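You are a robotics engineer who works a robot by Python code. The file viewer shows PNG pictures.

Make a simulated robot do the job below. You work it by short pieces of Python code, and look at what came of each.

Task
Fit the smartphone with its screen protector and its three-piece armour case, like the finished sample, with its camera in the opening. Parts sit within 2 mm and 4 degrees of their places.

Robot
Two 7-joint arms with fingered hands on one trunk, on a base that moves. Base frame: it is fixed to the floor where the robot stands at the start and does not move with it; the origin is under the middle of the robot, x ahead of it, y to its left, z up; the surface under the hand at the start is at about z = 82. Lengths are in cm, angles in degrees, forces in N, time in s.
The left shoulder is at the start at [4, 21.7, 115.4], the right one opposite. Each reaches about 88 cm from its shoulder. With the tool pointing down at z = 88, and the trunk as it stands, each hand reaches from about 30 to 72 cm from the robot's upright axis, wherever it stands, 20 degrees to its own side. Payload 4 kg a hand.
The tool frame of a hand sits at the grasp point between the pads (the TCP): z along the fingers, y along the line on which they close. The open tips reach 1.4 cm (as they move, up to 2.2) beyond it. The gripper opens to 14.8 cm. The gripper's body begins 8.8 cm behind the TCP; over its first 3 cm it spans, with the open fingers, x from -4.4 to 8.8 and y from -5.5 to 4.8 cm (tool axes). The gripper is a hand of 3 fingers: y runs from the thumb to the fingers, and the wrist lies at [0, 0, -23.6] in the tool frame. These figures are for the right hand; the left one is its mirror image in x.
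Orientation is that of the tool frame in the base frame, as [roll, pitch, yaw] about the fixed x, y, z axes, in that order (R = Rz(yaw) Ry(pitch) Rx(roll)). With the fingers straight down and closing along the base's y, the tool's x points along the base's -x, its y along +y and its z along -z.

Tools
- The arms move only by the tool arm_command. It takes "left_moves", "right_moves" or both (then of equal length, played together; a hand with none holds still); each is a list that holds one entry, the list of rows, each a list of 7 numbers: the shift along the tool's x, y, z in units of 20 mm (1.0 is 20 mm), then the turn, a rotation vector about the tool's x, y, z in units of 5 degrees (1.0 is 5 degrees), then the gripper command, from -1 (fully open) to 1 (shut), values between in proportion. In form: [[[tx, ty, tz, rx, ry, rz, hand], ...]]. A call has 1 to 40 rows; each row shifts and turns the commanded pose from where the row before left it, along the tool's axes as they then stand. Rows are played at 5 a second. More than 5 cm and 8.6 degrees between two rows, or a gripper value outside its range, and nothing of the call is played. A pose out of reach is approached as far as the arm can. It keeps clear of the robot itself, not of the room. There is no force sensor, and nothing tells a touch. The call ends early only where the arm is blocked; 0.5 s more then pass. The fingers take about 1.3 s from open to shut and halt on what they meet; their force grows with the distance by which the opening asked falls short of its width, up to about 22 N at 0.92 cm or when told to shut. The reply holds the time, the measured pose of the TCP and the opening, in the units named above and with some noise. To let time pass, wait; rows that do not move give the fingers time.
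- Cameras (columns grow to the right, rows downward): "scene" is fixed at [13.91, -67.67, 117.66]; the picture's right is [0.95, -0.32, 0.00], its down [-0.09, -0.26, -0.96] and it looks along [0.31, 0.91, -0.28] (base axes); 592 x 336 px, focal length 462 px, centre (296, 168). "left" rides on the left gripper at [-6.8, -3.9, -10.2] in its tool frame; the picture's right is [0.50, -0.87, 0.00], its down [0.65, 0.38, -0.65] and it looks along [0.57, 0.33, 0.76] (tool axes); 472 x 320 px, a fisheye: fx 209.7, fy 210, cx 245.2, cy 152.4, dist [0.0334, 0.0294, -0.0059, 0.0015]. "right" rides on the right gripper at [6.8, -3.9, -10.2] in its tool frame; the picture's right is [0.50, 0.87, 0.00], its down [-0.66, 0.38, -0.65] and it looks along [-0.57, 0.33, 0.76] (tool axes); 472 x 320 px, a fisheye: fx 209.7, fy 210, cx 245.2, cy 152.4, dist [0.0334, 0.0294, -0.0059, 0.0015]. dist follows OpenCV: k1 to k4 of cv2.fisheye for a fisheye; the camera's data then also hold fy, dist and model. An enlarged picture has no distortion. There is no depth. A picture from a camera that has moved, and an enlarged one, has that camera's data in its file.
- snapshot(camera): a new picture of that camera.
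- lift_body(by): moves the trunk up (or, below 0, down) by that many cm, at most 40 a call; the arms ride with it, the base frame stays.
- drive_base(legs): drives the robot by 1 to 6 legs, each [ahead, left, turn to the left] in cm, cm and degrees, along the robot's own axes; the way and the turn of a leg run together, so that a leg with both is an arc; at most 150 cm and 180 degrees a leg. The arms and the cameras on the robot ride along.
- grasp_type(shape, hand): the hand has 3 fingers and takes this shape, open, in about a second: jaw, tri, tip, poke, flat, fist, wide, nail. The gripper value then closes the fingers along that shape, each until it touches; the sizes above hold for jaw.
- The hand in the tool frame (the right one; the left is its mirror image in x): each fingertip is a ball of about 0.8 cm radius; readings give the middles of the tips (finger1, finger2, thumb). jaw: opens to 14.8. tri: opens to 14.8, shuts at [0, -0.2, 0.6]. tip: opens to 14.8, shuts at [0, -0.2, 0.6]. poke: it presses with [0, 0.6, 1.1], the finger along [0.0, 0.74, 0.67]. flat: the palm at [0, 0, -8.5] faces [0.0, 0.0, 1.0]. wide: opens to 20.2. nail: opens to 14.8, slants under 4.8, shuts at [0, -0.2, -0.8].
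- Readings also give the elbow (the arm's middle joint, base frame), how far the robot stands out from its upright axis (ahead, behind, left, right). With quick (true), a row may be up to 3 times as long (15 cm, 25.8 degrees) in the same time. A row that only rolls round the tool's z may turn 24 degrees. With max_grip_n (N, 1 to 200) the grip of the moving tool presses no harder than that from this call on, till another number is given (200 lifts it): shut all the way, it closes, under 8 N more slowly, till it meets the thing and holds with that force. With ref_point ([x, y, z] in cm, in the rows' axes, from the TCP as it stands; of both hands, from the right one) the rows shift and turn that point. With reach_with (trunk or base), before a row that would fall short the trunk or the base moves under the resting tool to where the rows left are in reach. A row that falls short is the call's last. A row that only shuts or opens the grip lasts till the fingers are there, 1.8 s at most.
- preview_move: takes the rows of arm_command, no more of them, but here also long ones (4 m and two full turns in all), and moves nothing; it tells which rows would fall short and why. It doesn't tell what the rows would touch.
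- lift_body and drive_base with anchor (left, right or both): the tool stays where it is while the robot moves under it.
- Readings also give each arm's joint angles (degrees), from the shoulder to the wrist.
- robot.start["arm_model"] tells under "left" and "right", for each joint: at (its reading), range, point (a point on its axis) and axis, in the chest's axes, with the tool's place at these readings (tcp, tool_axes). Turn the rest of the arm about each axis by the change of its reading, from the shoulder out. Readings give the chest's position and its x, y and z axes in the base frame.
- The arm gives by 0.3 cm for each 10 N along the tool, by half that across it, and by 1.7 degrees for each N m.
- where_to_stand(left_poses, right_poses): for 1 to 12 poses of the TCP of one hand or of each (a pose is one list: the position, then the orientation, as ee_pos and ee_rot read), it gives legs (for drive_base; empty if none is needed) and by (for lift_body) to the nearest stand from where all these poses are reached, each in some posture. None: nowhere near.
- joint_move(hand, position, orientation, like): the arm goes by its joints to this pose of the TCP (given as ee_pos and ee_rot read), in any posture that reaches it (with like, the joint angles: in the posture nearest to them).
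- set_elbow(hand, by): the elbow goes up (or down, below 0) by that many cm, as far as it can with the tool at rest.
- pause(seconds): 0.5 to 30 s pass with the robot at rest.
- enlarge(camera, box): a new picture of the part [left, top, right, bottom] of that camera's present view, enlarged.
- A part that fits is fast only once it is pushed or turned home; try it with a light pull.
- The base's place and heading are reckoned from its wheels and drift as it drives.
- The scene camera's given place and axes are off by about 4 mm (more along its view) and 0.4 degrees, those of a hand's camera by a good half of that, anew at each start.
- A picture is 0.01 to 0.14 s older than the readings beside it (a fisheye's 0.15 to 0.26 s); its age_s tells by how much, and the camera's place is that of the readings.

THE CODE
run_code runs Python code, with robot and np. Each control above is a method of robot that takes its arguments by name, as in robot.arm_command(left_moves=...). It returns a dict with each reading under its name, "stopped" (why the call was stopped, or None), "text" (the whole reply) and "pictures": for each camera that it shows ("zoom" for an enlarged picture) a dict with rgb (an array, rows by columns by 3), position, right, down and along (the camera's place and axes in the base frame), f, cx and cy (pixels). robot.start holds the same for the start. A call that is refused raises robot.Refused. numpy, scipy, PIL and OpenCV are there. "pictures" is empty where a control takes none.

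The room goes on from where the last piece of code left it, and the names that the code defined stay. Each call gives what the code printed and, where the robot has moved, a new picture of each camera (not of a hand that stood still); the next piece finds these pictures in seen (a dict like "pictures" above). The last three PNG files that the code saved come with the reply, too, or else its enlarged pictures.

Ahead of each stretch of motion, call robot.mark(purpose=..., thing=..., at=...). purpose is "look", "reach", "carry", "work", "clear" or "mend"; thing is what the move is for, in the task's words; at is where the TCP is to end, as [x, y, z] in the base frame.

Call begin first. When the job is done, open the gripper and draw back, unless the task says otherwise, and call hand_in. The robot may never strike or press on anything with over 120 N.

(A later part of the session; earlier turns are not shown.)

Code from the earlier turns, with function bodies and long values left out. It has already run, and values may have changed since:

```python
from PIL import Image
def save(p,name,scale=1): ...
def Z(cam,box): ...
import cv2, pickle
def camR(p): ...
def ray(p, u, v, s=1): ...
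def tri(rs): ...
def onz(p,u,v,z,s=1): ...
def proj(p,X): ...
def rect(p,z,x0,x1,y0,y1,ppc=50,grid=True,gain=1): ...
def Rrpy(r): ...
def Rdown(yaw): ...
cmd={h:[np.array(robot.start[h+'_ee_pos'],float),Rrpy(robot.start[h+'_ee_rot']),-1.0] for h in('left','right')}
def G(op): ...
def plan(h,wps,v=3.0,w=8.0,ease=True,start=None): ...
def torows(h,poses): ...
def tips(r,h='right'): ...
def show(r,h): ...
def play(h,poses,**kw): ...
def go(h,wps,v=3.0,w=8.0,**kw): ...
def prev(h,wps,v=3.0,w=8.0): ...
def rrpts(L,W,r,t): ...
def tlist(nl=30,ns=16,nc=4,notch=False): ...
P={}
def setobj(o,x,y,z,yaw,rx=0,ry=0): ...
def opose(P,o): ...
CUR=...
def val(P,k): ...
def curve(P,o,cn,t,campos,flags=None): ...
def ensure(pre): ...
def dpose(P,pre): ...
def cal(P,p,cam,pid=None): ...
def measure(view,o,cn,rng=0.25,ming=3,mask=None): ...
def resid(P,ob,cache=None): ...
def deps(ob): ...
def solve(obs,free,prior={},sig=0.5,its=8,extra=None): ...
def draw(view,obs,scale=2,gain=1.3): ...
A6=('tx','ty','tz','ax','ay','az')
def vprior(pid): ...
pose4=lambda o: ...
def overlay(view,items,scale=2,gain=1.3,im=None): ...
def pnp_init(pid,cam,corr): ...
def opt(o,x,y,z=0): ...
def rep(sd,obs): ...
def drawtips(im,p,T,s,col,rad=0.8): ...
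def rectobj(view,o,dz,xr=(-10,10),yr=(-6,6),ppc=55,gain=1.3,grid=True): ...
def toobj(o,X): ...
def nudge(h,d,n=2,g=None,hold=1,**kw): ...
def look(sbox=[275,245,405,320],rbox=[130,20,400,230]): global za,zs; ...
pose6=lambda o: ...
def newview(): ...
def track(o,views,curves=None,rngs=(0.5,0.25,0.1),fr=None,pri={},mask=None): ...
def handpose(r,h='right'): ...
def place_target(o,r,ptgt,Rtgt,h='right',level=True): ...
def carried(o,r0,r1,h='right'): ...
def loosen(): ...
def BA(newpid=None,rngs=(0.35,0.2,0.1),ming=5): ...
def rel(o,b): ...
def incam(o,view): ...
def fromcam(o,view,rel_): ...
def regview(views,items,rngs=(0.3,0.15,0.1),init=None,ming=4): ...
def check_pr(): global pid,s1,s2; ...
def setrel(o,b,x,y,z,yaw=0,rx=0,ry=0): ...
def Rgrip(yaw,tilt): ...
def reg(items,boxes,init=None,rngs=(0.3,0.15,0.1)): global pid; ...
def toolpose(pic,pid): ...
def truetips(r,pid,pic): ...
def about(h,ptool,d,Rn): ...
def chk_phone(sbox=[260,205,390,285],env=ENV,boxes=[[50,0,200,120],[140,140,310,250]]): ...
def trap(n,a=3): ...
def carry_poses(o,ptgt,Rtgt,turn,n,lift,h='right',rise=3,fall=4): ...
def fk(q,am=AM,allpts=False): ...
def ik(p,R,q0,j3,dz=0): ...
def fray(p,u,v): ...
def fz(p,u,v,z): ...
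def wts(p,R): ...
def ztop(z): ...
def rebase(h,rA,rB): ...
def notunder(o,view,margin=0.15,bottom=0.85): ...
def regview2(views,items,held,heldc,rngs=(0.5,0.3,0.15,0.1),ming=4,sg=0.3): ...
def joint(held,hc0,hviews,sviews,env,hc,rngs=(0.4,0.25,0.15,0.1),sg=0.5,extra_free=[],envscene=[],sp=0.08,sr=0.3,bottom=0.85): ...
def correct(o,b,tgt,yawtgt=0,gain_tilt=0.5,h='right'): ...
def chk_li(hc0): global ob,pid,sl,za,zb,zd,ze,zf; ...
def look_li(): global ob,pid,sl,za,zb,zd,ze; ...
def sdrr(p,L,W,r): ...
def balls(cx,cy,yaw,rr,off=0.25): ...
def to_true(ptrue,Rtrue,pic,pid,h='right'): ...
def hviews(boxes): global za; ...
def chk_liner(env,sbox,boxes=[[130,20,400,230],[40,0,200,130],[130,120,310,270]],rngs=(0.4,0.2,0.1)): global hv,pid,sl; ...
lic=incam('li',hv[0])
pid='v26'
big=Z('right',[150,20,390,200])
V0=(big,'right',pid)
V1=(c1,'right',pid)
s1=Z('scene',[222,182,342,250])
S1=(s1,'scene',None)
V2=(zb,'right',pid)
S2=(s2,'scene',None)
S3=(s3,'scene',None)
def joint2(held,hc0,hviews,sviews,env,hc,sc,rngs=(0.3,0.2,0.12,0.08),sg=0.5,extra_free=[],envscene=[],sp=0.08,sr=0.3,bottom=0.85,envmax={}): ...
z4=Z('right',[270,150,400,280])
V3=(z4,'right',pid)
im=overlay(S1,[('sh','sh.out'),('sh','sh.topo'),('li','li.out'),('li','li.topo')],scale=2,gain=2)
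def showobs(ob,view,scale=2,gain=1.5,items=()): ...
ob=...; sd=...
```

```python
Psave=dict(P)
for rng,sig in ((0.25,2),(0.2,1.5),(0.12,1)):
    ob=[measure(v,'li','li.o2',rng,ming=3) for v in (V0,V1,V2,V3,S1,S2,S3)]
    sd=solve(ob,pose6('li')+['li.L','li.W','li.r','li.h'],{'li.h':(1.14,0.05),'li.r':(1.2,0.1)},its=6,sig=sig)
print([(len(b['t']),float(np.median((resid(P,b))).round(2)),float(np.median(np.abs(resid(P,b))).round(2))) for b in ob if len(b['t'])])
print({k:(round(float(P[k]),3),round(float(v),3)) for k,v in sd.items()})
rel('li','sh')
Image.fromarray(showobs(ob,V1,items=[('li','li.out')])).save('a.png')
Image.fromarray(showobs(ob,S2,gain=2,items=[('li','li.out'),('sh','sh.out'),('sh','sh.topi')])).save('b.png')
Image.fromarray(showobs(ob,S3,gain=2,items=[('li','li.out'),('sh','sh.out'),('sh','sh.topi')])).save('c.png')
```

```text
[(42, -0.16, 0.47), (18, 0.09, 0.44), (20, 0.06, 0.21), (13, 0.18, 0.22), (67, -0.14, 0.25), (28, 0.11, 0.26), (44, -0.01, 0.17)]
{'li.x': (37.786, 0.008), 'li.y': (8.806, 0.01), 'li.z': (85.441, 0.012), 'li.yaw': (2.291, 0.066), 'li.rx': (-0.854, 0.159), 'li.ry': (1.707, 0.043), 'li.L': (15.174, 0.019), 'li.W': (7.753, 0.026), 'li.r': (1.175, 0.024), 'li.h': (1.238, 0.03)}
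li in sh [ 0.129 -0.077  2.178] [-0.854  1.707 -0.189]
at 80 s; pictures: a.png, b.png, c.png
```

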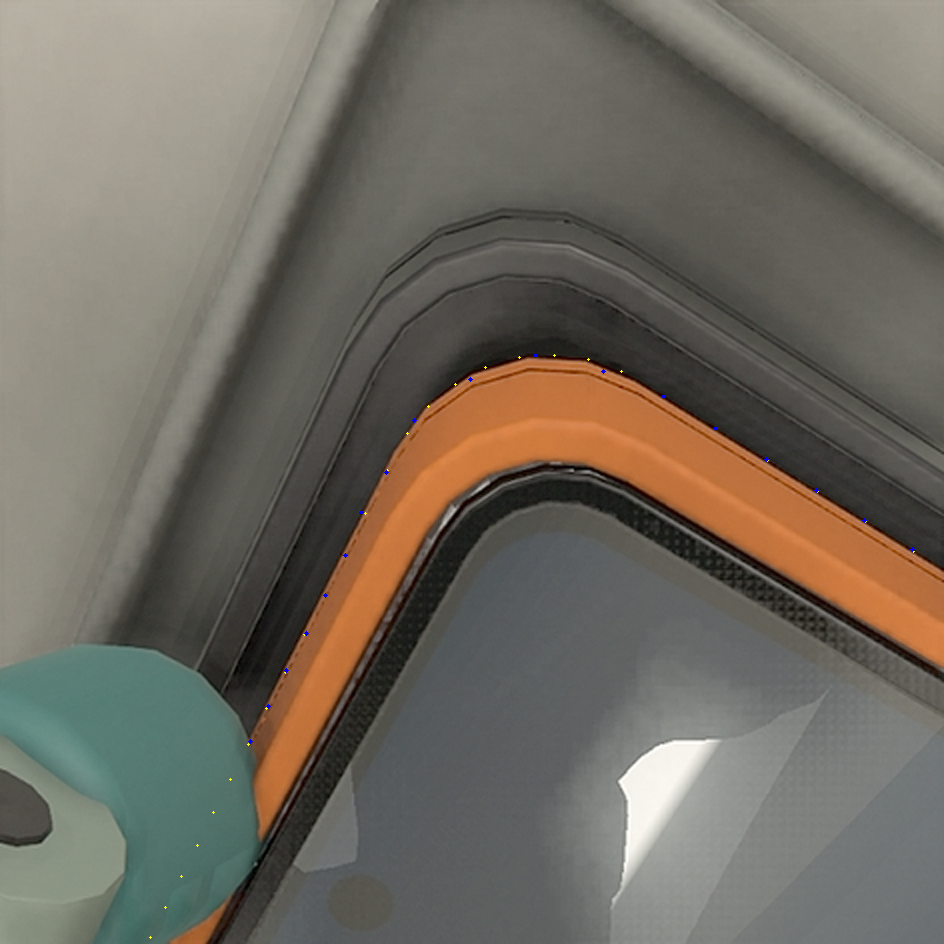

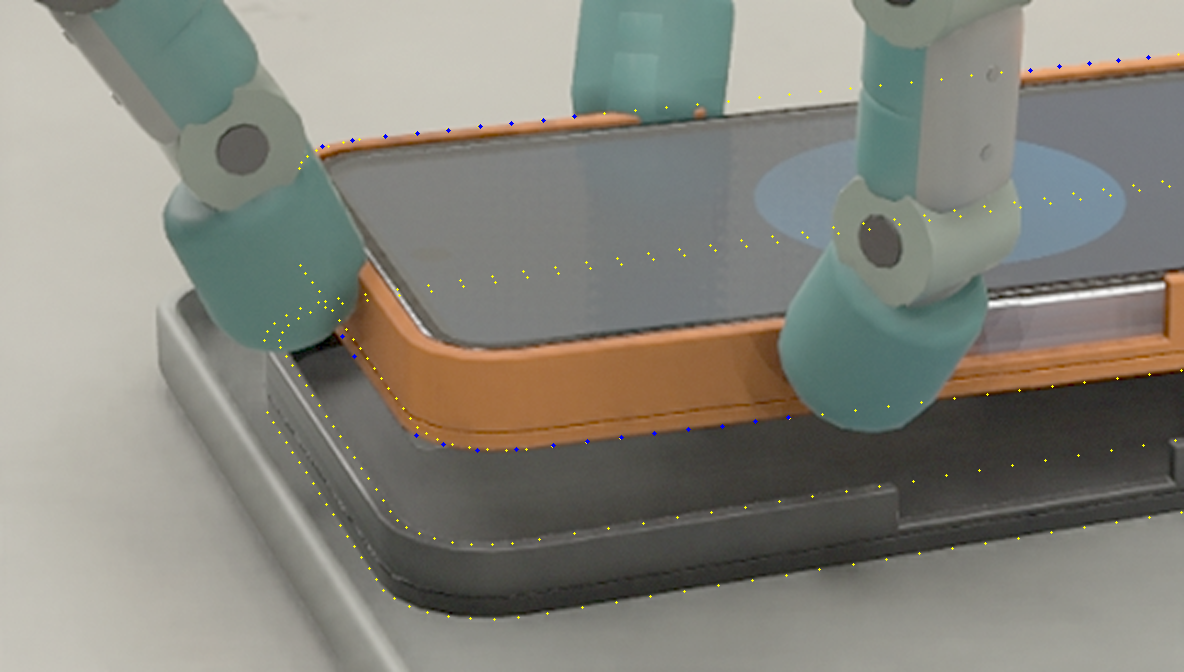

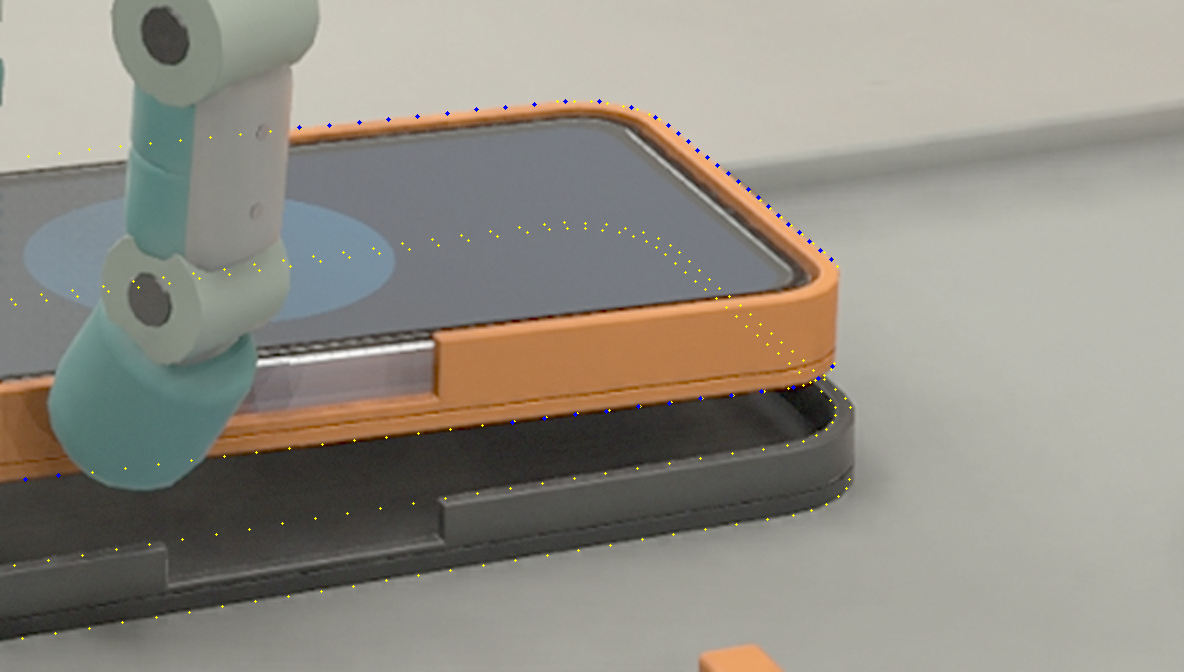

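```python
for k in ['li.L','li.W','li.r','li.h']: P[k]=Psave[k]
P1=dict(P)
for name,vs,fr in (('hand',(V0,V1,V2,V3),[]),('hand+L',(V0,V1,V2,V3),['li.L','li.h']),('scene',(S1,S2,S3),[]),('scene+L',(S1,S2,S3),['li.L','li.h'])):
    P.update(P1)
    for rng,sig in ((0.25,2),(0.2,1.5),(0.12,1)):
        ob=[measure(v,'li','li.o2',rng,ming=3) for v in vs]
        sd=solve(ob,pose6('li')+fr,{'li.h':(1.14,0.05),'li.r':(1.2,0.1),'li.y':(8.8,0.1 if name[0]=='s' else 3)},its=6,sig=sig)
    print(name,[(len(b['t']),float(np.median((resid(P,b))).round(2)),float(np.median(np.abs(resid(P,b))).round(2))) for b in ob if len(b['t'])])
    print({k:(round(float(P[k]),3),round(float(v),3)) for k,v in sd.items()})
    rel('li','sh')
P.update(P1)
print({k:round(float(v),3) for k,v in P.items() if k.startswith('cam_')})
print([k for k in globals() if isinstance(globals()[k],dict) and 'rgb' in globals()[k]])
c2=Z('right',[185,70,245,150]); save(c2,'a.png',2)
```

```text
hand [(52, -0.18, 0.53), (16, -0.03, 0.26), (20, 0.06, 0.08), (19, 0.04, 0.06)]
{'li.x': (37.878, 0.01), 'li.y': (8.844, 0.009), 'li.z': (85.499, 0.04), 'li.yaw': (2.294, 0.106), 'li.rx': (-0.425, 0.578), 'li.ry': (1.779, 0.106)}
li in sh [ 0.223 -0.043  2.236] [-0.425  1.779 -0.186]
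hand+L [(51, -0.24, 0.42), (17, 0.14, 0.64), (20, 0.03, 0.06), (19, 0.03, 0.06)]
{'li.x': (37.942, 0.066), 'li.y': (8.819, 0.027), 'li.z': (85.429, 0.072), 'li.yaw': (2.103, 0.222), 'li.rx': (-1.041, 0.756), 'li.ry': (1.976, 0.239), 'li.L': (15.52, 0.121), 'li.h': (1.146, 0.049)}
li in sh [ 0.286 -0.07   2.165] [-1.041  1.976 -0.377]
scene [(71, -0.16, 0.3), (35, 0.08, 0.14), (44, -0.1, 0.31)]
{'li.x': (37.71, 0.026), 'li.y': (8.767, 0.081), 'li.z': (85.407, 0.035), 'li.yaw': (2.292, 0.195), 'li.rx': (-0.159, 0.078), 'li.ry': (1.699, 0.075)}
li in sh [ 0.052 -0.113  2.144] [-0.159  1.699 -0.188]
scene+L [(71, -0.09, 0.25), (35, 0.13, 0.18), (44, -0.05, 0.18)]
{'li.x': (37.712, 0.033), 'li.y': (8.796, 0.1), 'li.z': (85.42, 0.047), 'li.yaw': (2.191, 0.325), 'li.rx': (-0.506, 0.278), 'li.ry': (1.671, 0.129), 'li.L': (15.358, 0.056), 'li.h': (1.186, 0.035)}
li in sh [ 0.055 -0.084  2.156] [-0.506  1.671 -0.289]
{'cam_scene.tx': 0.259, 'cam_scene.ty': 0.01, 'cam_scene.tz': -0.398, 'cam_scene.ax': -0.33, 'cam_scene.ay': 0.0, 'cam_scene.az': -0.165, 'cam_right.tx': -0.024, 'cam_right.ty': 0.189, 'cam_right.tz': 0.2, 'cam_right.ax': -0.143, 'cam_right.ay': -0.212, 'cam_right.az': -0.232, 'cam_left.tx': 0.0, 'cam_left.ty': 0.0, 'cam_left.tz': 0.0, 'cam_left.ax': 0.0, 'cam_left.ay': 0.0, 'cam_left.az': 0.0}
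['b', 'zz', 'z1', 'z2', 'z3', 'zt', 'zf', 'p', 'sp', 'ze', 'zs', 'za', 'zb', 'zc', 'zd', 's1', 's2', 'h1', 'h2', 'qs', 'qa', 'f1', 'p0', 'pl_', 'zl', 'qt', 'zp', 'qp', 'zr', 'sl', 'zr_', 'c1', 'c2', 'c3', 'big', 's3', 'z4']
at 80 s; pictures: a.png
```

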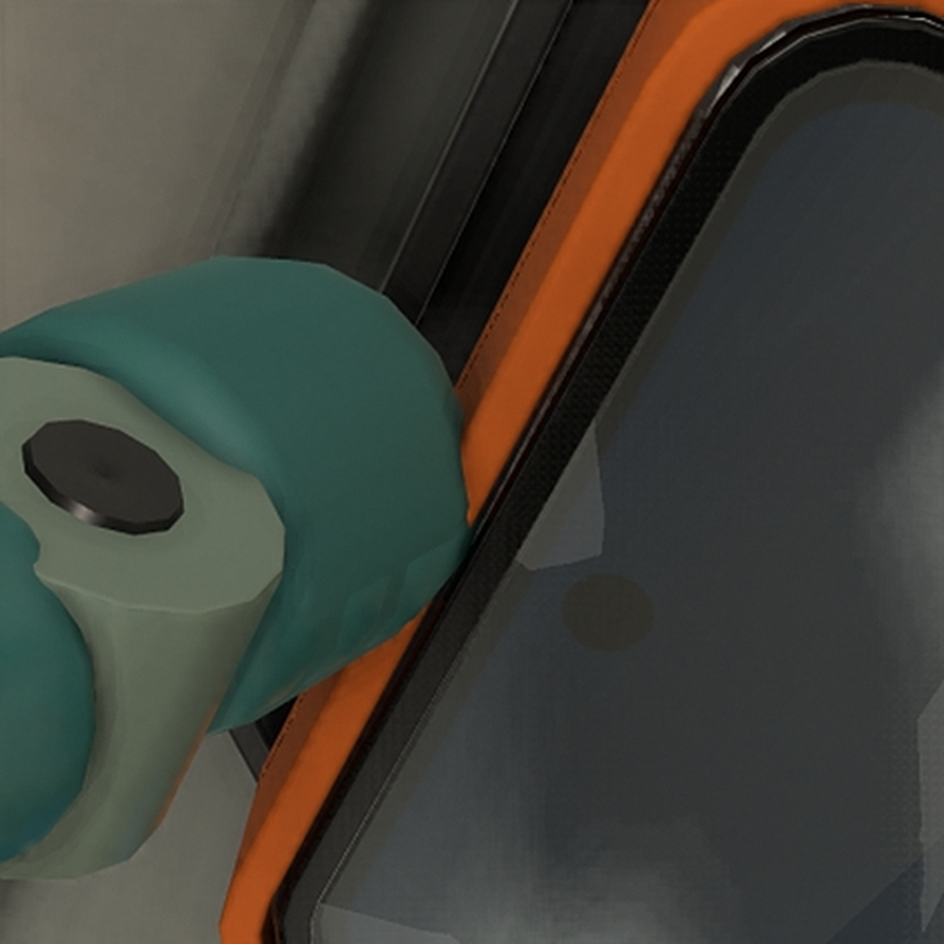

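```python
print({k:v for k,v in big.items() if k!='rgb'}); print({k:v for k,v in s1.items() if k!='rgb'})
r=robot.pause(seconds=0.6); show(r,'right')
def liviews():
    global V0,V1,V2,V3,S1,S2,S3
    V0,V1,V2,V3=[(Z('right',b),'right',pid) for b in ([150,20,390,200],[190,25,290,125],[190,150,330,290],[270,150,400,280])]
    S1,S2,S3=[(Z('scene',b),'scene',None) for b in ([222,182,342,250],[232,200,292,246],[282,196,342,242])]
def reghand(held='li',hc=None,rngs=(1.0,0.6,0.3,0.15),shell=True):
    for rng in rngs:
        if hc is not None: fromcam(held,V0,hc)
        ob=[measure(V2,o,cn,rng,ming=3 if cn!='ph.circ' else 2,mask=notunder(held,V2,margin=0.5)) for o,cn in [('sa','ph.circ'),('b1','bar.o2'),('b3','bar.o2'),('b4','bar.o2')]+([('fr','fr.out')] if rng<0.6 else [])]
        if shell and rng<0.6: ob+=[measure(V1,'sh','sh.out',0.08,ming=3,mask=notunder(held,V1,margin=0.3))]
        solve(ob,[pid+'.'+a for a in A6],{pid+'.'+a:(0,0.4) for a in A6},its=6)
    if hc is not None: fromcam(held,V0,hc)
    print(pid,np.array([P[pid+'.'+a] for a in A6]),[(b['o'],len(b['t']),float(np.median(np.abs(resid(P,b))).round(2))) for b in ob if len(b['t'])])
def fitli(vs,name,pri={},sched=((0.3,2),(0.2,1.5),(0.12,1))):
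    for rng,sig in sched:
        ob=[measure(v,'li','li.o2',rng,ming=3) for v in vs]
        sd=solve(ob,pose6('li'),pri,its=6,sig=sig)
    print(name,[(len(b['t']),float(np.median(np.abs(resid(P,b))).round(2))) for b in ob if len(b['t'])],end=' '); rel('li','sh'); return ob
fitli((V0,V1,V2,V3),'old hand'); lic=incam('li',V0)
old=pid; pid=newview()
for a in A6: P[pid+'.'+a]=P[old+'.'+a]
liviews(); reghand(hc=lic); rel('li','sh')
fitli((V0,V1,V2,V3),'hand'); y0=P['li.y']
fitli((S1,S2,S3),'scene',{'li.y':(y0,0.03)})
fitli((V0,V1,V2,V3,S1,S2,S3),'both')
im=overlay(V1,[('sh','sh.out'),('sh','sh.topi'),('sh','sh.topo'),('li','li.out'),('li','li.topo')],scale=2,gain=2.0); Image.fromarray(im).save('b.png')
im=overlay(S1,[('sh','sh.out'),('sh','sh.topo'),('li','li.out'),('li','li.topo')],scale=2,gain=2); Image.fromarray(im).save('c.png')
```

```text
{'position': array([28.47, 15.5 , 96.13]), 'right': array([ 0.844,  0.536, -0.009]), 'down': array([ 0.408, -0.632,  0.658]), 'along': array([ 0.347, -0.559, -0.752]), 'f': 320.3, 'cx': 176.2, 'cy': 327.9, 'age_s': 0.212}
{'position': array([ 13.91, -67.67, 117.66]), 'right': array([ 0.948, -0.318,  0.   ]), 'down': array([-0.088, -0.261, -0.961]), 'along': array([ 0.306,  0.911, -0.276]), 'f': 2277.1, 'cx': 365.1, 'cy': -68.8, 'age_s': 0.029}
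right t 80.1 stopped None pos [32.67, 8.92, 85.88] rot [179.9, 0.5, 92.4] err [ 0.22 -0.36  0.12] [-0.1  0.   0.2] open 6.73 
  tips [[4.39, 2.54, 0.55], [-4.17, 2.41, 0.65], [-0.07, -3.11, 0.55]] J [97.6, 22.1, -110.9, 124.5, -119.1, 84.9, -83.5]
old hand [(52, 0.53), (16, 0.26), (20, 0.08), (19, 0.06)] li in sh [ 0.223 -0.043  2.236] [-0.425  1.779 -0.186]
v27 [-0.224  0.142  0.309  0.113 -0.342  0.004] [('sa', 40, 0.12), ('b1', 65, 0.67), ('b3', 108, 0.32), ('b4', 70, 0.28), ('fr', 44, 0.18), ('sh', 1, 0.05)]
li in sh [-0.012 -0.073  2.123] [-0.382  1.788 -0.028]
hand [(50, 0.42), (18, 0.2), (20, 0.07), (19, 0.05)] li in sh [-0.002 -0.071  2.097] [-0.8    1.733  0.051]
scene [(72, 0.24), (35, 0.11), (44, 0.31)] li in sh [ 0.043 -0.076  2.142] [-0.029  1.534 -0.158]
both [(46, 0.35), (17, 0.79), (20, 0.13), (19, 0.22), (71, 0.49), (34, 0.3), (43, 0.56)] li in sh [ 0.001 -0.07   2.146] [-0.011  1.648  0.083]
at 80 s; pictures: scene, b.png, c.png
```

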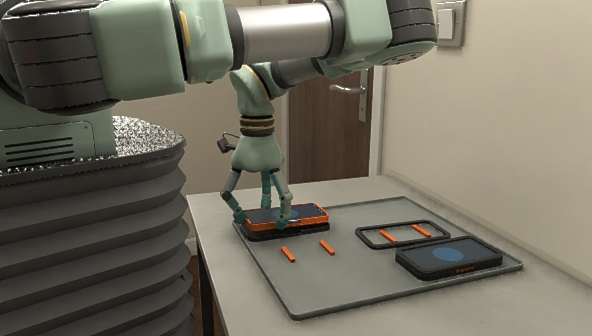

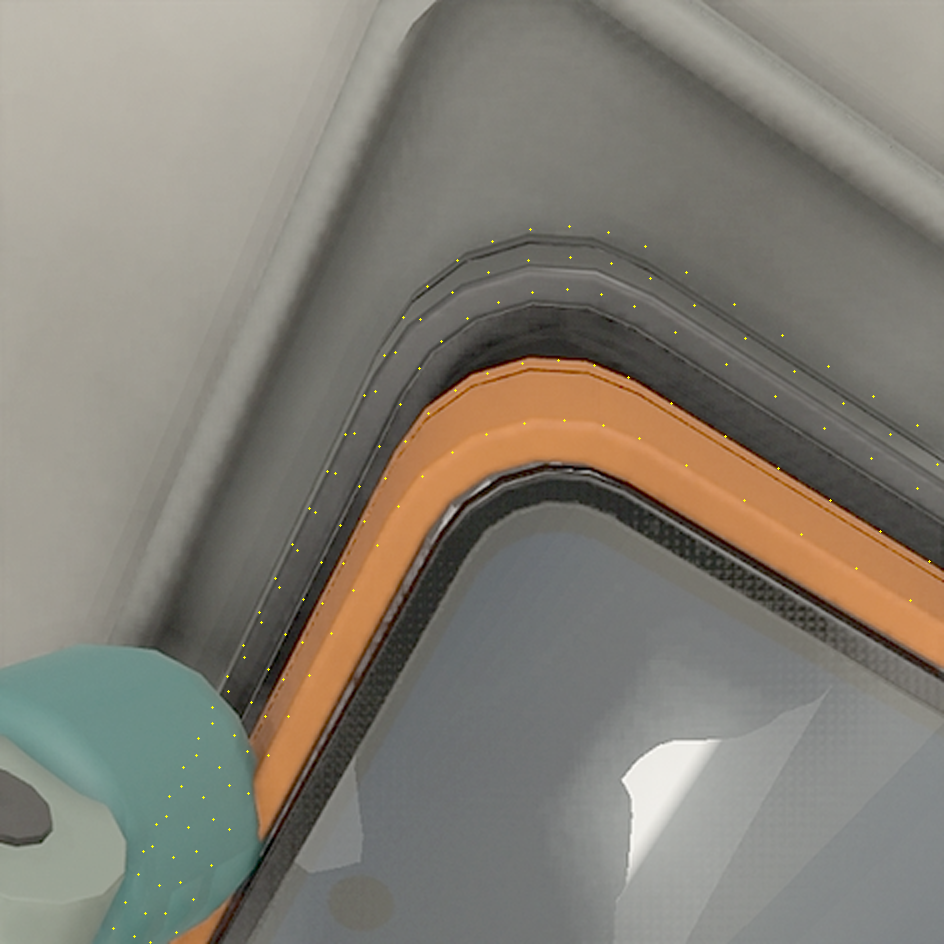

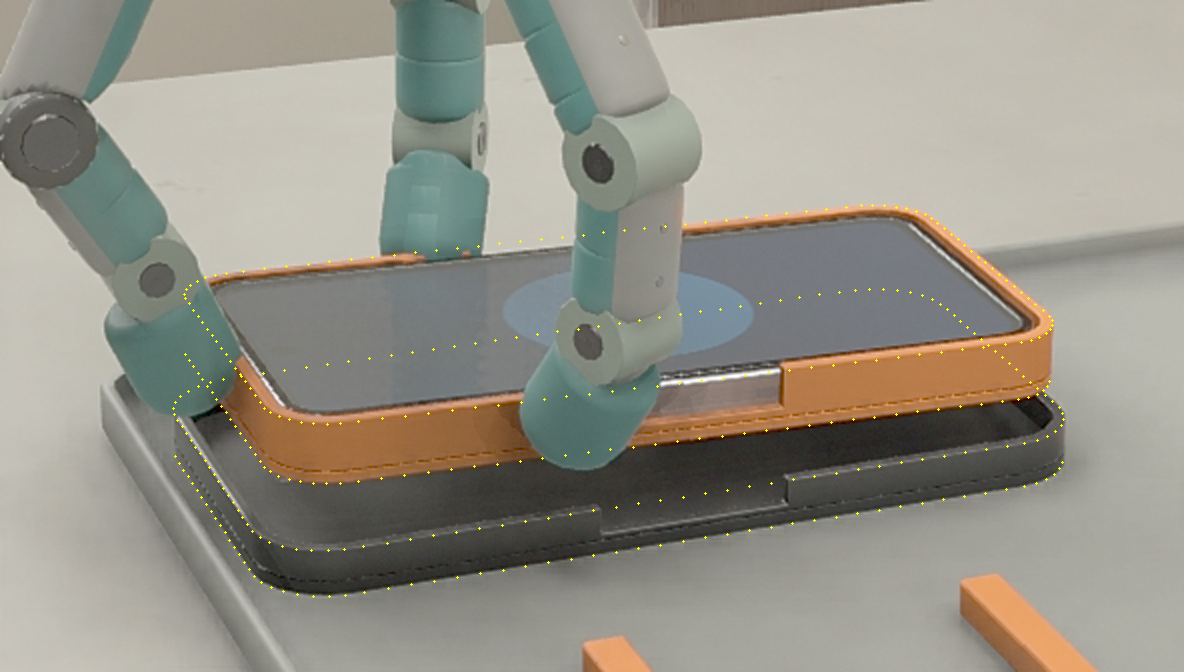

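```python
CUR['sh.ni']=dict(CUR['sh.topi']); CUR['sh.ni'].pop('only')
CUR['sh.no']=dict(CUR['sh.out']); CUR['sh.no'].pop('only')
def rawmask(view,o,cn,h):
    # keep points that are not hidden by liner (orange hull)
    q=cal(P,*view); X,_,_=curve(P,h,'li.out',tlist(),q['position']); hull=cv2.convexHull(proj(q,X).astype(np.float32))
    def m(Xs,t): return np.array([cv2.pointPolygonTest(hull,(float(u),float(v)),True)<-4 for u,v in proj(q,Xs)])
    return m
def fitall(rngs=(0.2,0.12,0.08),cn='sh.ni'):
    for rng in rngs:
        ob=[measure(V2,o,c,rng+0.1,ming=3 if c!='ph.circ' else 2,mask=notunder('li',V2,margin=0.5)) for o,c in [('sa','ph.circ'),('b1','bar.o2'),('b3','bar.o2'),('b4','bar.o2'),('fr','fr.out')]]
        ob+=[measure(V1,'sh',cn,rng*0.7,ming=1.0,mask=rawmask(V1,'sh',cn,'li'))]
        ob+=[measure(v,'li','li.o2',rng,ming=3) for v in (V0,V1,V2,V3,S1,S2,S3)]
        solve(ob,[pid+'.'+a for a in A6]+pose6('li'),{pid+'.'+a:(0,0.4) for a in A6},its=6,sig=1.2)
    print(pid,np.array([P[pid+'.'+a] for a in A6]),[(b['o'],len(b['t']),float(np.median(np.abs(resid(P,b))).round(2))) for b in ob if len(b['t'])]); rel('li','sh'); return ob
ob=fitall()
Image.fromarray(showobs(ob,V1,gain=2,items=[('sh','sh.out'),('sh','sh.topi'),('li','li.out')])).save('a.png')
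```

```text
v27 [-0.305  0.232  0.337  0.283 -0.129  0.122] [('sa', 40, 0.32), ('b1', 68, 0.45), ('b3', 108, 0.41), ('b4', 71, 0.26), ('fr', 44, 0.42), ('sh', 16, 0.44), ('li', 47, 0.27), ('li', 17, 0.3), ('li', 21, 0.1), ('li', 19, 0.13), ('li', 71, 0.33), ('li', 34, 0.27), ('li', 44, 0.43)]
li in sh [-0.001 -0.123  2.167] [-0.015  1.633  0.099]
at 80 s; pictures: a.png
```

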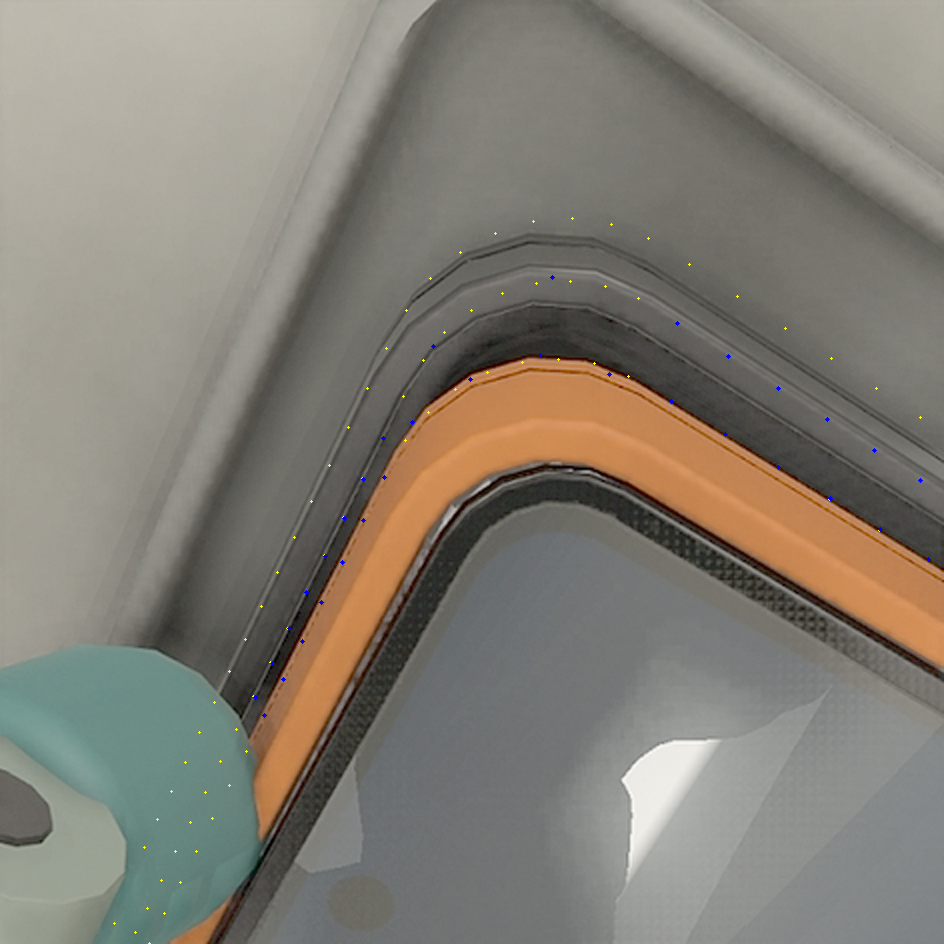

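```python
def shiftview(d):
    t=camR(V0[0]).T@np.array(d,float)
    for a,x in zip(('tx','ty','tz'),t): P[pid+'.'+a]+=x
shiftview([0,0.17,0]); P['li.y']+=0.17
def fitall(rngs=(0.2,0.12,0.08),cn='sh.ni',shr=0.05):
    for rng in rngs:
        ob=[measure(V2,o,c,rng+0.2,ming=3 if c!='ph.circ' else 2,mask=notunder('li',V2,margin=0.5)) for o,c in [('sa','ph.circ'),('b1','bar.o2'),('b3','bar.o2'),('b4','bar.o2'),('fr','fr.out')]]
        ob+=[measure(V1,'sh',cn,shr,ming=1.0,mask=rawmask(V1,'sh',cn,'li'))]*2
        ob+=[measure(v,'li','li.o2',rng,ming=3) for v in (V0,V1,V2,V3,S1,S2,S3)]
        solve(ob,[pid+'.'+a for a in A6]+pose6('li'),{pid+'.'+a:(0,0.4) for a in A6},its=6,sig=1.2)
    print(pid,np.array([P[pid+'.'+a] for a in A6]),[(b['o'],len(b['t']),float(np.median(np.abs(resid(P,b))).round(2))) for b in ob if len(b['t'])]); rel('li','sh'); return ob
ob=fitall()
Image.fromarray(showobs(ob,V1,gain=2,items=[('sh','sh.out'),('sh','sh.topi'),('li','li.out')])).save('a.png')
print(truetips(r,pid,V0[0]), [toobj('li',t) for t in truetips(r,pid,V0[0])])
```

```text
v27 [-0.092  0.11   0.167  0.142 -0.617  0.04 ] [('sa', 40, 0.13), ('b1', 68, 0.59), ('b3', 108, 0.35), ('b4', 69, 0.47), ('fr', 44, 0.27), ('sh', 18, 0.32), ('sh', 18, 0.32), ('li', 46, 0.39), ('li', 11, 0.78), ('li', 20, 0.24), ('li', 19, 0.12), ('li', 70, 0.49), ('li', 34, 0.21), ('li', 42, 0.93)]
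li in sh [ 0.012 -0.029  2.132] [-0.057  1.573  0.06 ]
[[34.969 13.06  85.407]
 [35.164  4.5   85.397]
 [29.493  8.389 85.494]] [array([-2.507,  4.327, -0.053]), array([-2.692, -4.233, -0.077]), array([-8.186, -0.097, -0.126])]
at 80 s; pictures: a.png
```

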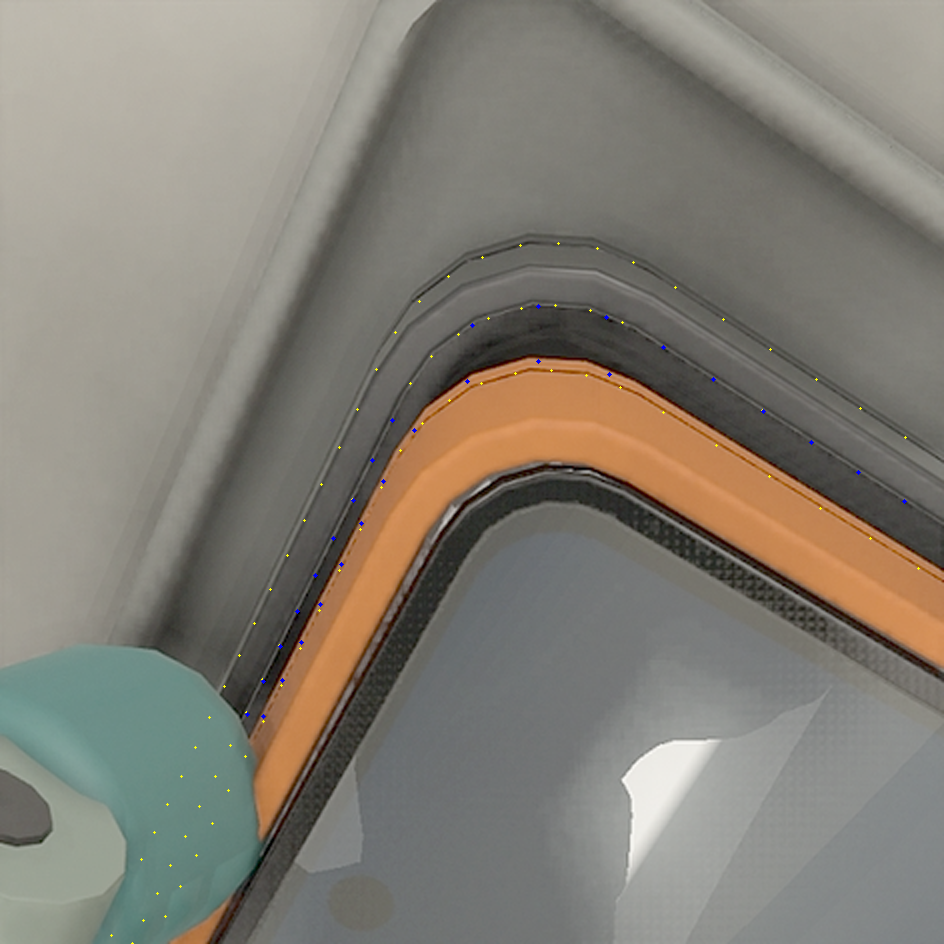

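```python
fitli((V0,V1,V2,V3),'hand'); lic=incam('li',V0)
robot.mark(purpose='carry',thing='liner with phone into the back shell',at=[32.6,8.9,84.9])
r=nudge('right',[-0.06,0.0,-0.98],n=4,hold=3)
def relook(fit=True):
    global pid
    old=pid; pid=newview()
    for a in A6: P[pid+'.'+a]=P[old+'.'+a]
    liviews(); reghand(hc=lic,shell=False); rel('li','sh')
    if fit:
        fitli((V0,V1,V2,V3),'hand'); y0=P['li.y']
        fitli((S1,S2,S3),'scene',{'li.y':(y0,0.03)})
relook()
im=overlay(V1,[('sh','sh.out'),('sh','sh.topi')],scale=2,gain=2.0); Image.fromarray(im).save('a.png')
Image.fromarray(overlay(S2,[],scale=2,gain=2)).save('b.png'); Image.fromarray(overlay(S3,[],scale=2,gain=2)).save('c.png')
```

```text
hand [(50, 0.42), (18, 0.2), (20, 0.07), (19, 0.05)] li in sh [-0.005  0.052  2.164] [-0.866  1.905 -0.16 ]
right t 81.6 stopped None pos [32.66, 8.94, 85.0] rot [179.9, 0.4, 92.5] err [ 0.27 -0.34  0.22] [-0.   0.   0.3] open 6.77 
  tips [[4.39, 2.54, 0.55], [-4.17, 2.41, 0.65], [-0.07, -3.11, 0.55]] J [96.6, 21.8, -111.6, 124.2, -120.5, 84.4, -82.8]
v28 [-0.257  0.165  0.207  0.145 -0.042  0.233] [('sa', 40, 0.13), ('b1', 66, 0.67), ('b3', 108, 0.33), ('b4', 66, 0.28), ('fr', 43, 0.25)]
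li in sh [0.025 0.004 1.256] [-0.538  1.295  0.054]
hand [(49, 0.37), (17, 0.52), (20, 0.11), (19, 0.09)] li in sh [ 0.026 -0.013  1.237] [-0.537  1.277  0.128]
scene [(73, 0.16), (35, 0.11), (44, 0.19)] li in sh [ 0.046 -0.014  1.257] [ 0.017  1.397 -0.153]
at 82 s; pictures: scene, right, a.png, b.png, c.png
```

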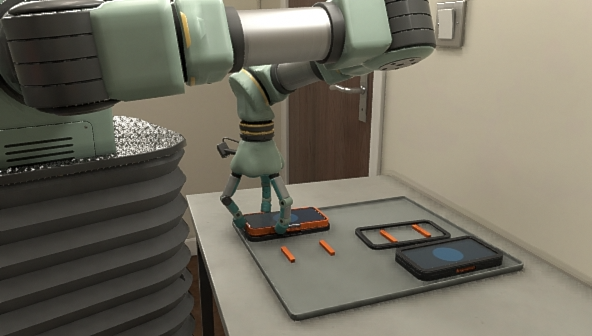

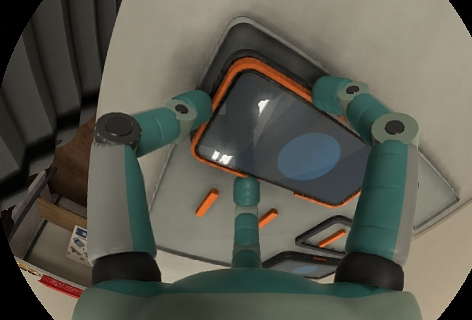

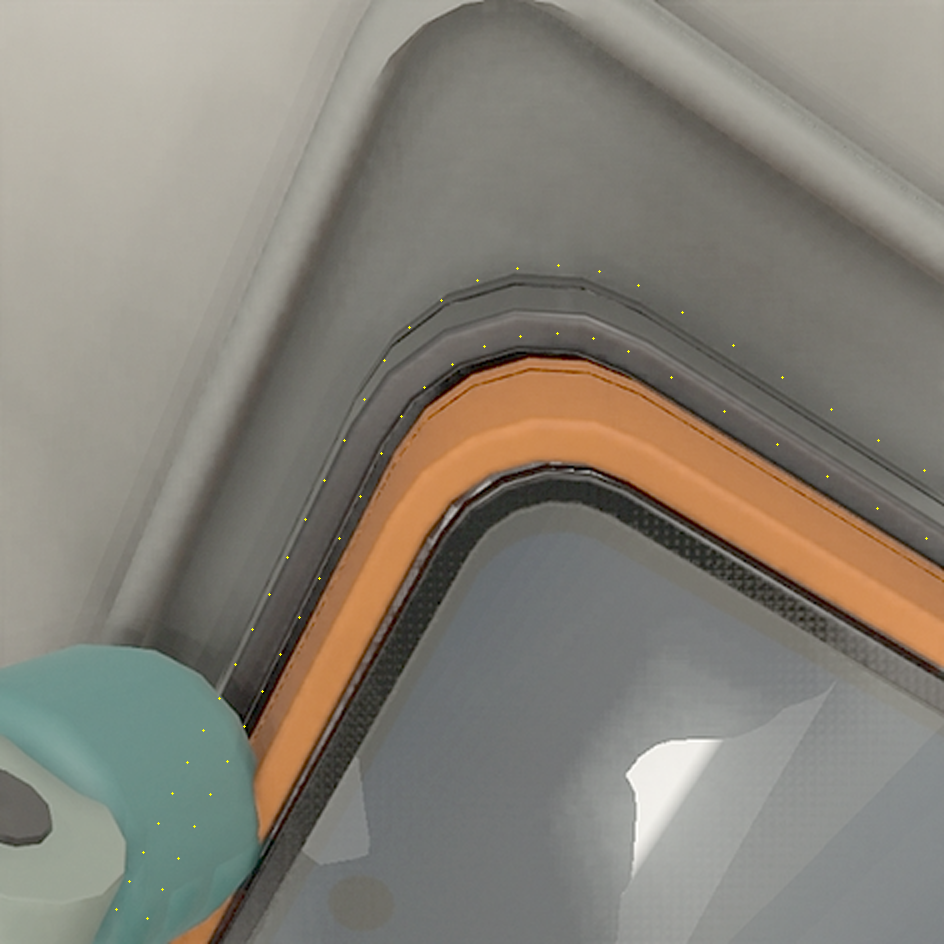

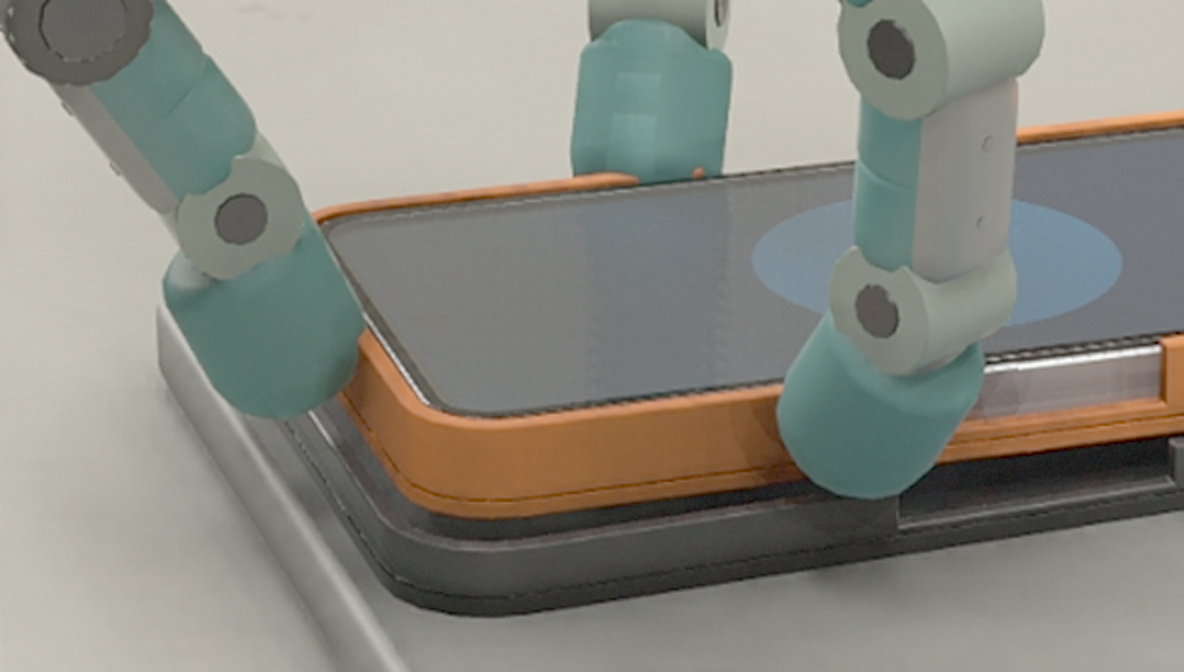

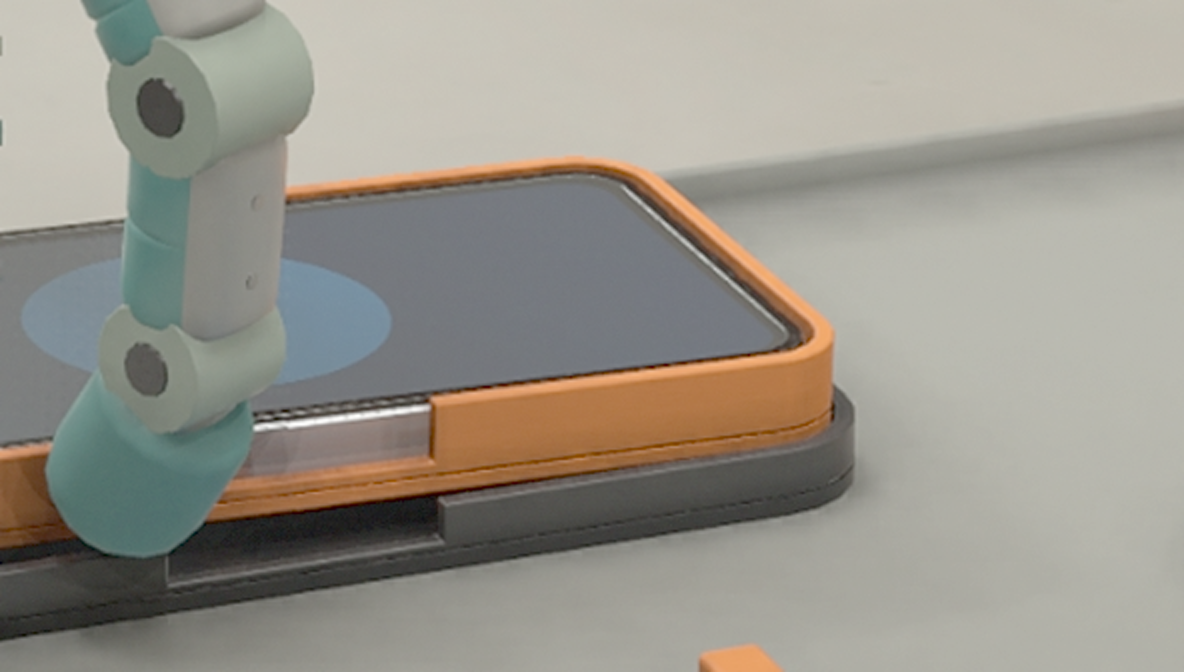

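```python
r=nudge('right',[0.0,-0.15,0.0],n=1,hold=3)
relook()
c2=Z('right',[215,45,285,105])
Image.fromarray(overlay((c2,'right',pid),[],scale=2,gain=2.2)).save('a.png')
Image.fromarray(overlay(S2,[],scale=2,gain=2)).save('b.png'); Image.fromarray(overlay(S3,[],scale=2,gain=2)).save('c.png')
```

```text
right t 82.5 stopped None pos [32.52, 8.84, 85.05] rot [179.9, 0.4, 92.5] err [ 0.13 -0.29  0.27] [-0.   0.   0.3] open 6.72 
  tips [[4.39, 2.54, 0.55], [-4.17, 2.41, 0.65], [-0.07, -3.11, 0.55]] J [96.5, 21.9, -111.7, 124.5, -120.6, 84.4, -82.7]
v29 [-0.157  0.07   0.313  0.078 -0.059  0.21 ] [('sa', 40, 0.09), ('b1', 63, 0.71), ('b3', 108, 0.3), ('b4', 68, 0.27), ('fr', 42, 0.22)]
li in sh [-0.064 -0.057  1.173] [-0.541  1.302  0.064]
hand [(51, 0.4), (17, 0.37), (20, 0.08), (19, 0.05)] li in sh [-0.109 -0.057  1.207] [-0.189  1.215  0.047]
scene [(71, 0.34), (36, 0.31), (43, 0.27)] li in sh [-0.013 -0.061  1.194] [-0.026  1.224 -0.055]
at 83 s; pictures: scene, a.png, b.png, c.png
```

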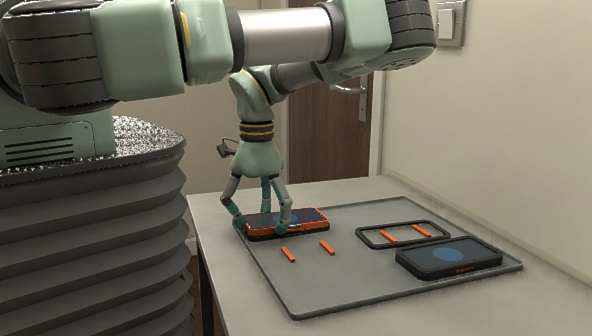

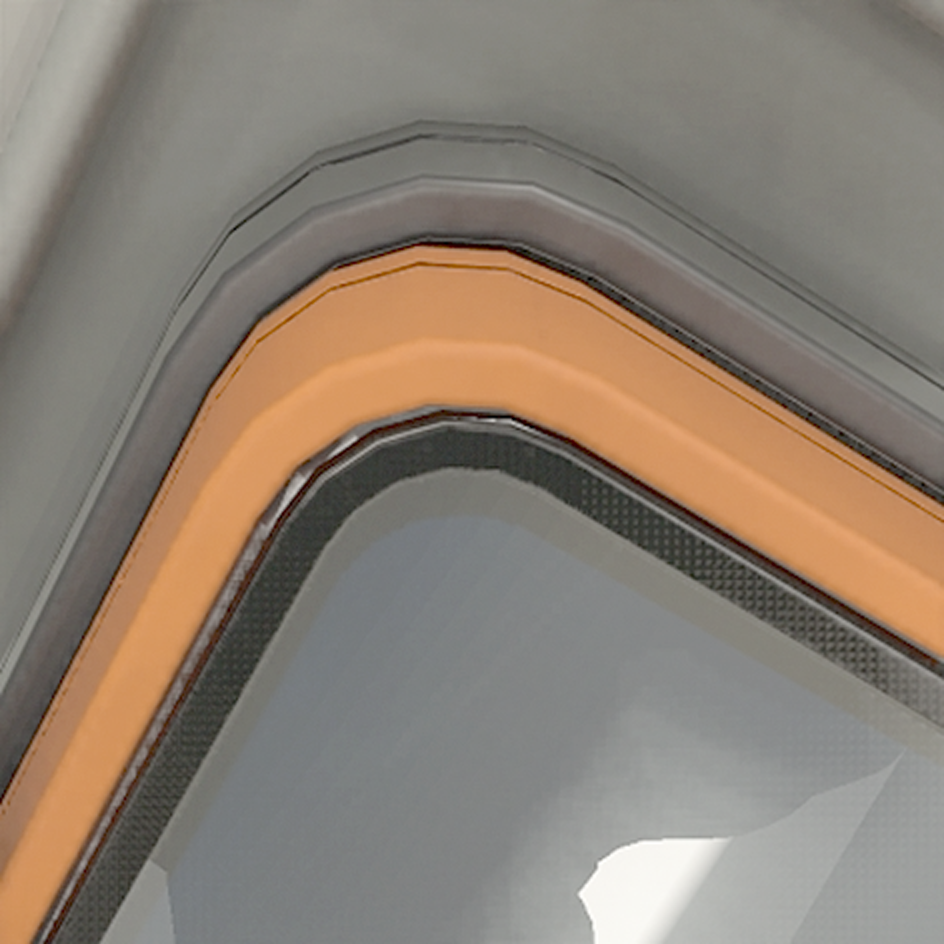

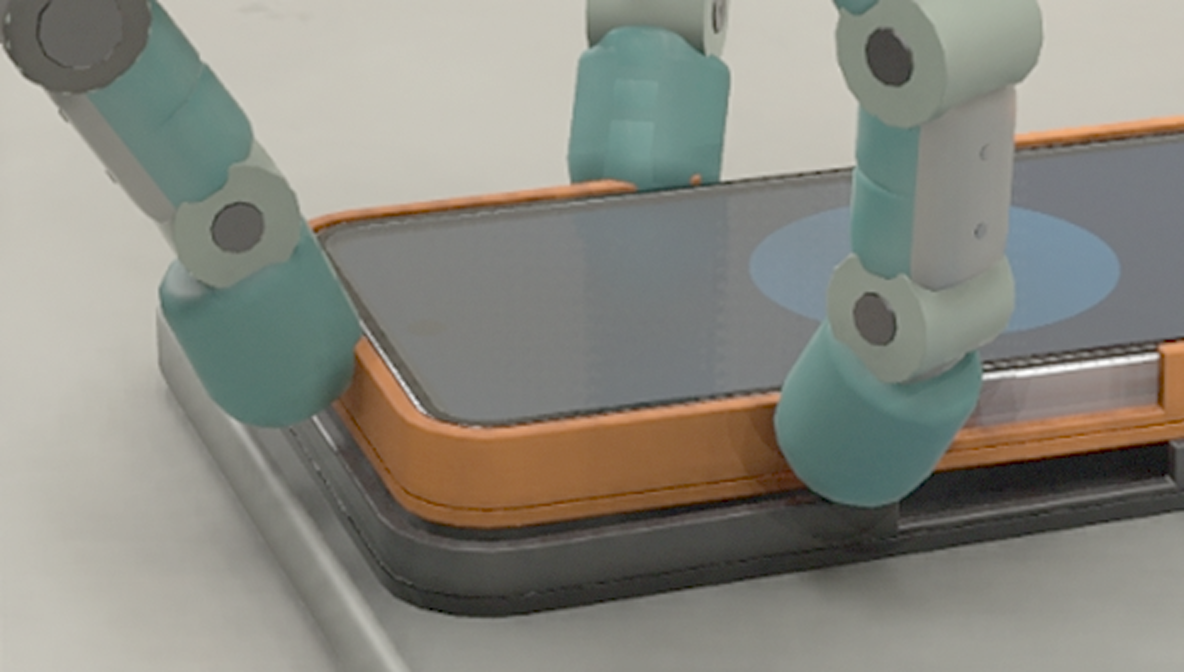

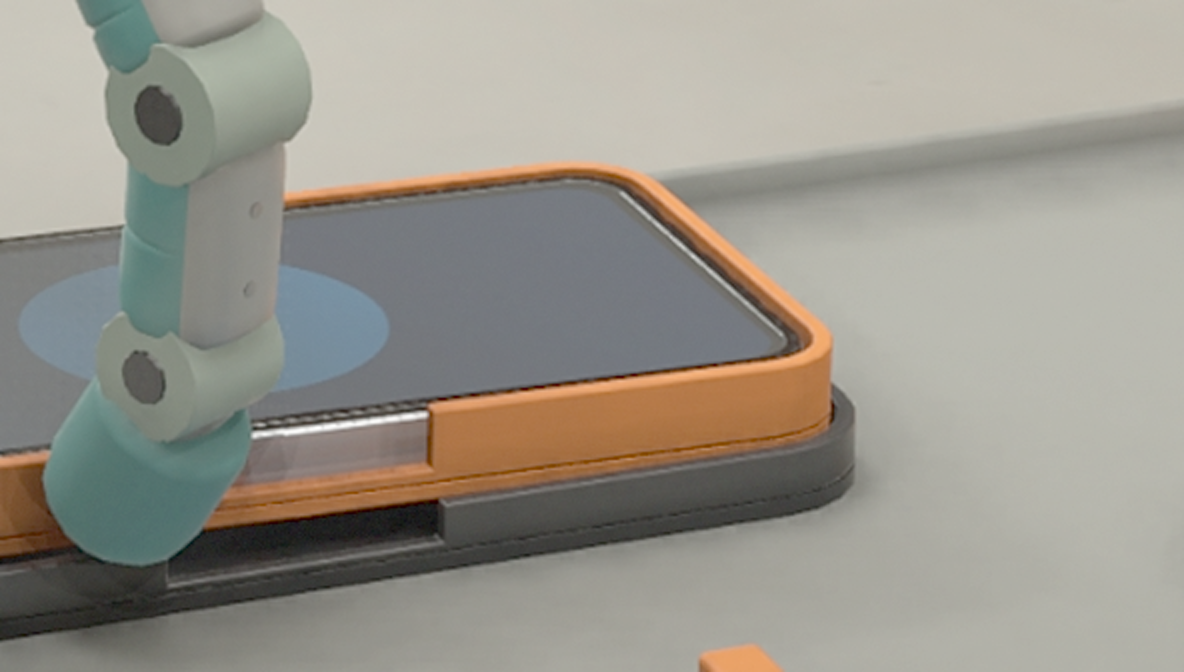

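```python
r=go('right',[(cmd['right'][0]+[0.12,-0.04,-0.03],None,None,1),(cmd['right'][0]+[0.16,-0.05,-0.3],None,None,2),(None,None,None,3)])
relook()
c2=Z('right',[215,45,285,105])
Image.fromarray(overlay((c2,'right',pid),[],scale=2,gain=2.2)).save('a.png')
Image.fromarray(overlay(S2,[],scale=2,gain=2)).save('b.png'); Image.fromarray(overlay(S3,[],scale=2,gain=2)).save('c.png')
```

```text
right t 84.0 stopped None pos [32.87, 8.77, 84.7] rot [179.9, 0.4, 92.5] err [ 0.32 -0.31  0.22] [-0.   0.   0.3] open 6.72 
  tips [[4.39, 2.54, 0.55], [-4.17, 2.41, 0.65], [-0.07, -3.11, 0.55]] J [96.2, 21.9, -112.0, 124.2, -120.9, 84.2, -82.7]
v30 [-0.323  0.278  0.268  0.103 -0.067  0.248] [('sa', 38, 0.08), ('b1', 59, 0.72), ('b3', 108, 0.31), ('b4', 68, 0.31), ('fr', 42, 0.2)]
li in sh [ 0.065 -0.097  0.916] [-0.546  1.298  0.073]
hand [(52, 0.31), (17, 0.53), (20, 0.1), (19, 0.09)] li in sh [-0.032 -0.073  0.999] [0.175 1.224 0.034]
scene [(67, 0.53), (29, 1.0), (41, 0.4)] li in sh [-0.102 -0.07   1.003] [-1.469  0.56  -1.32 ]
at 84 s; pictures: scene, a.png, b.png, c.png
```

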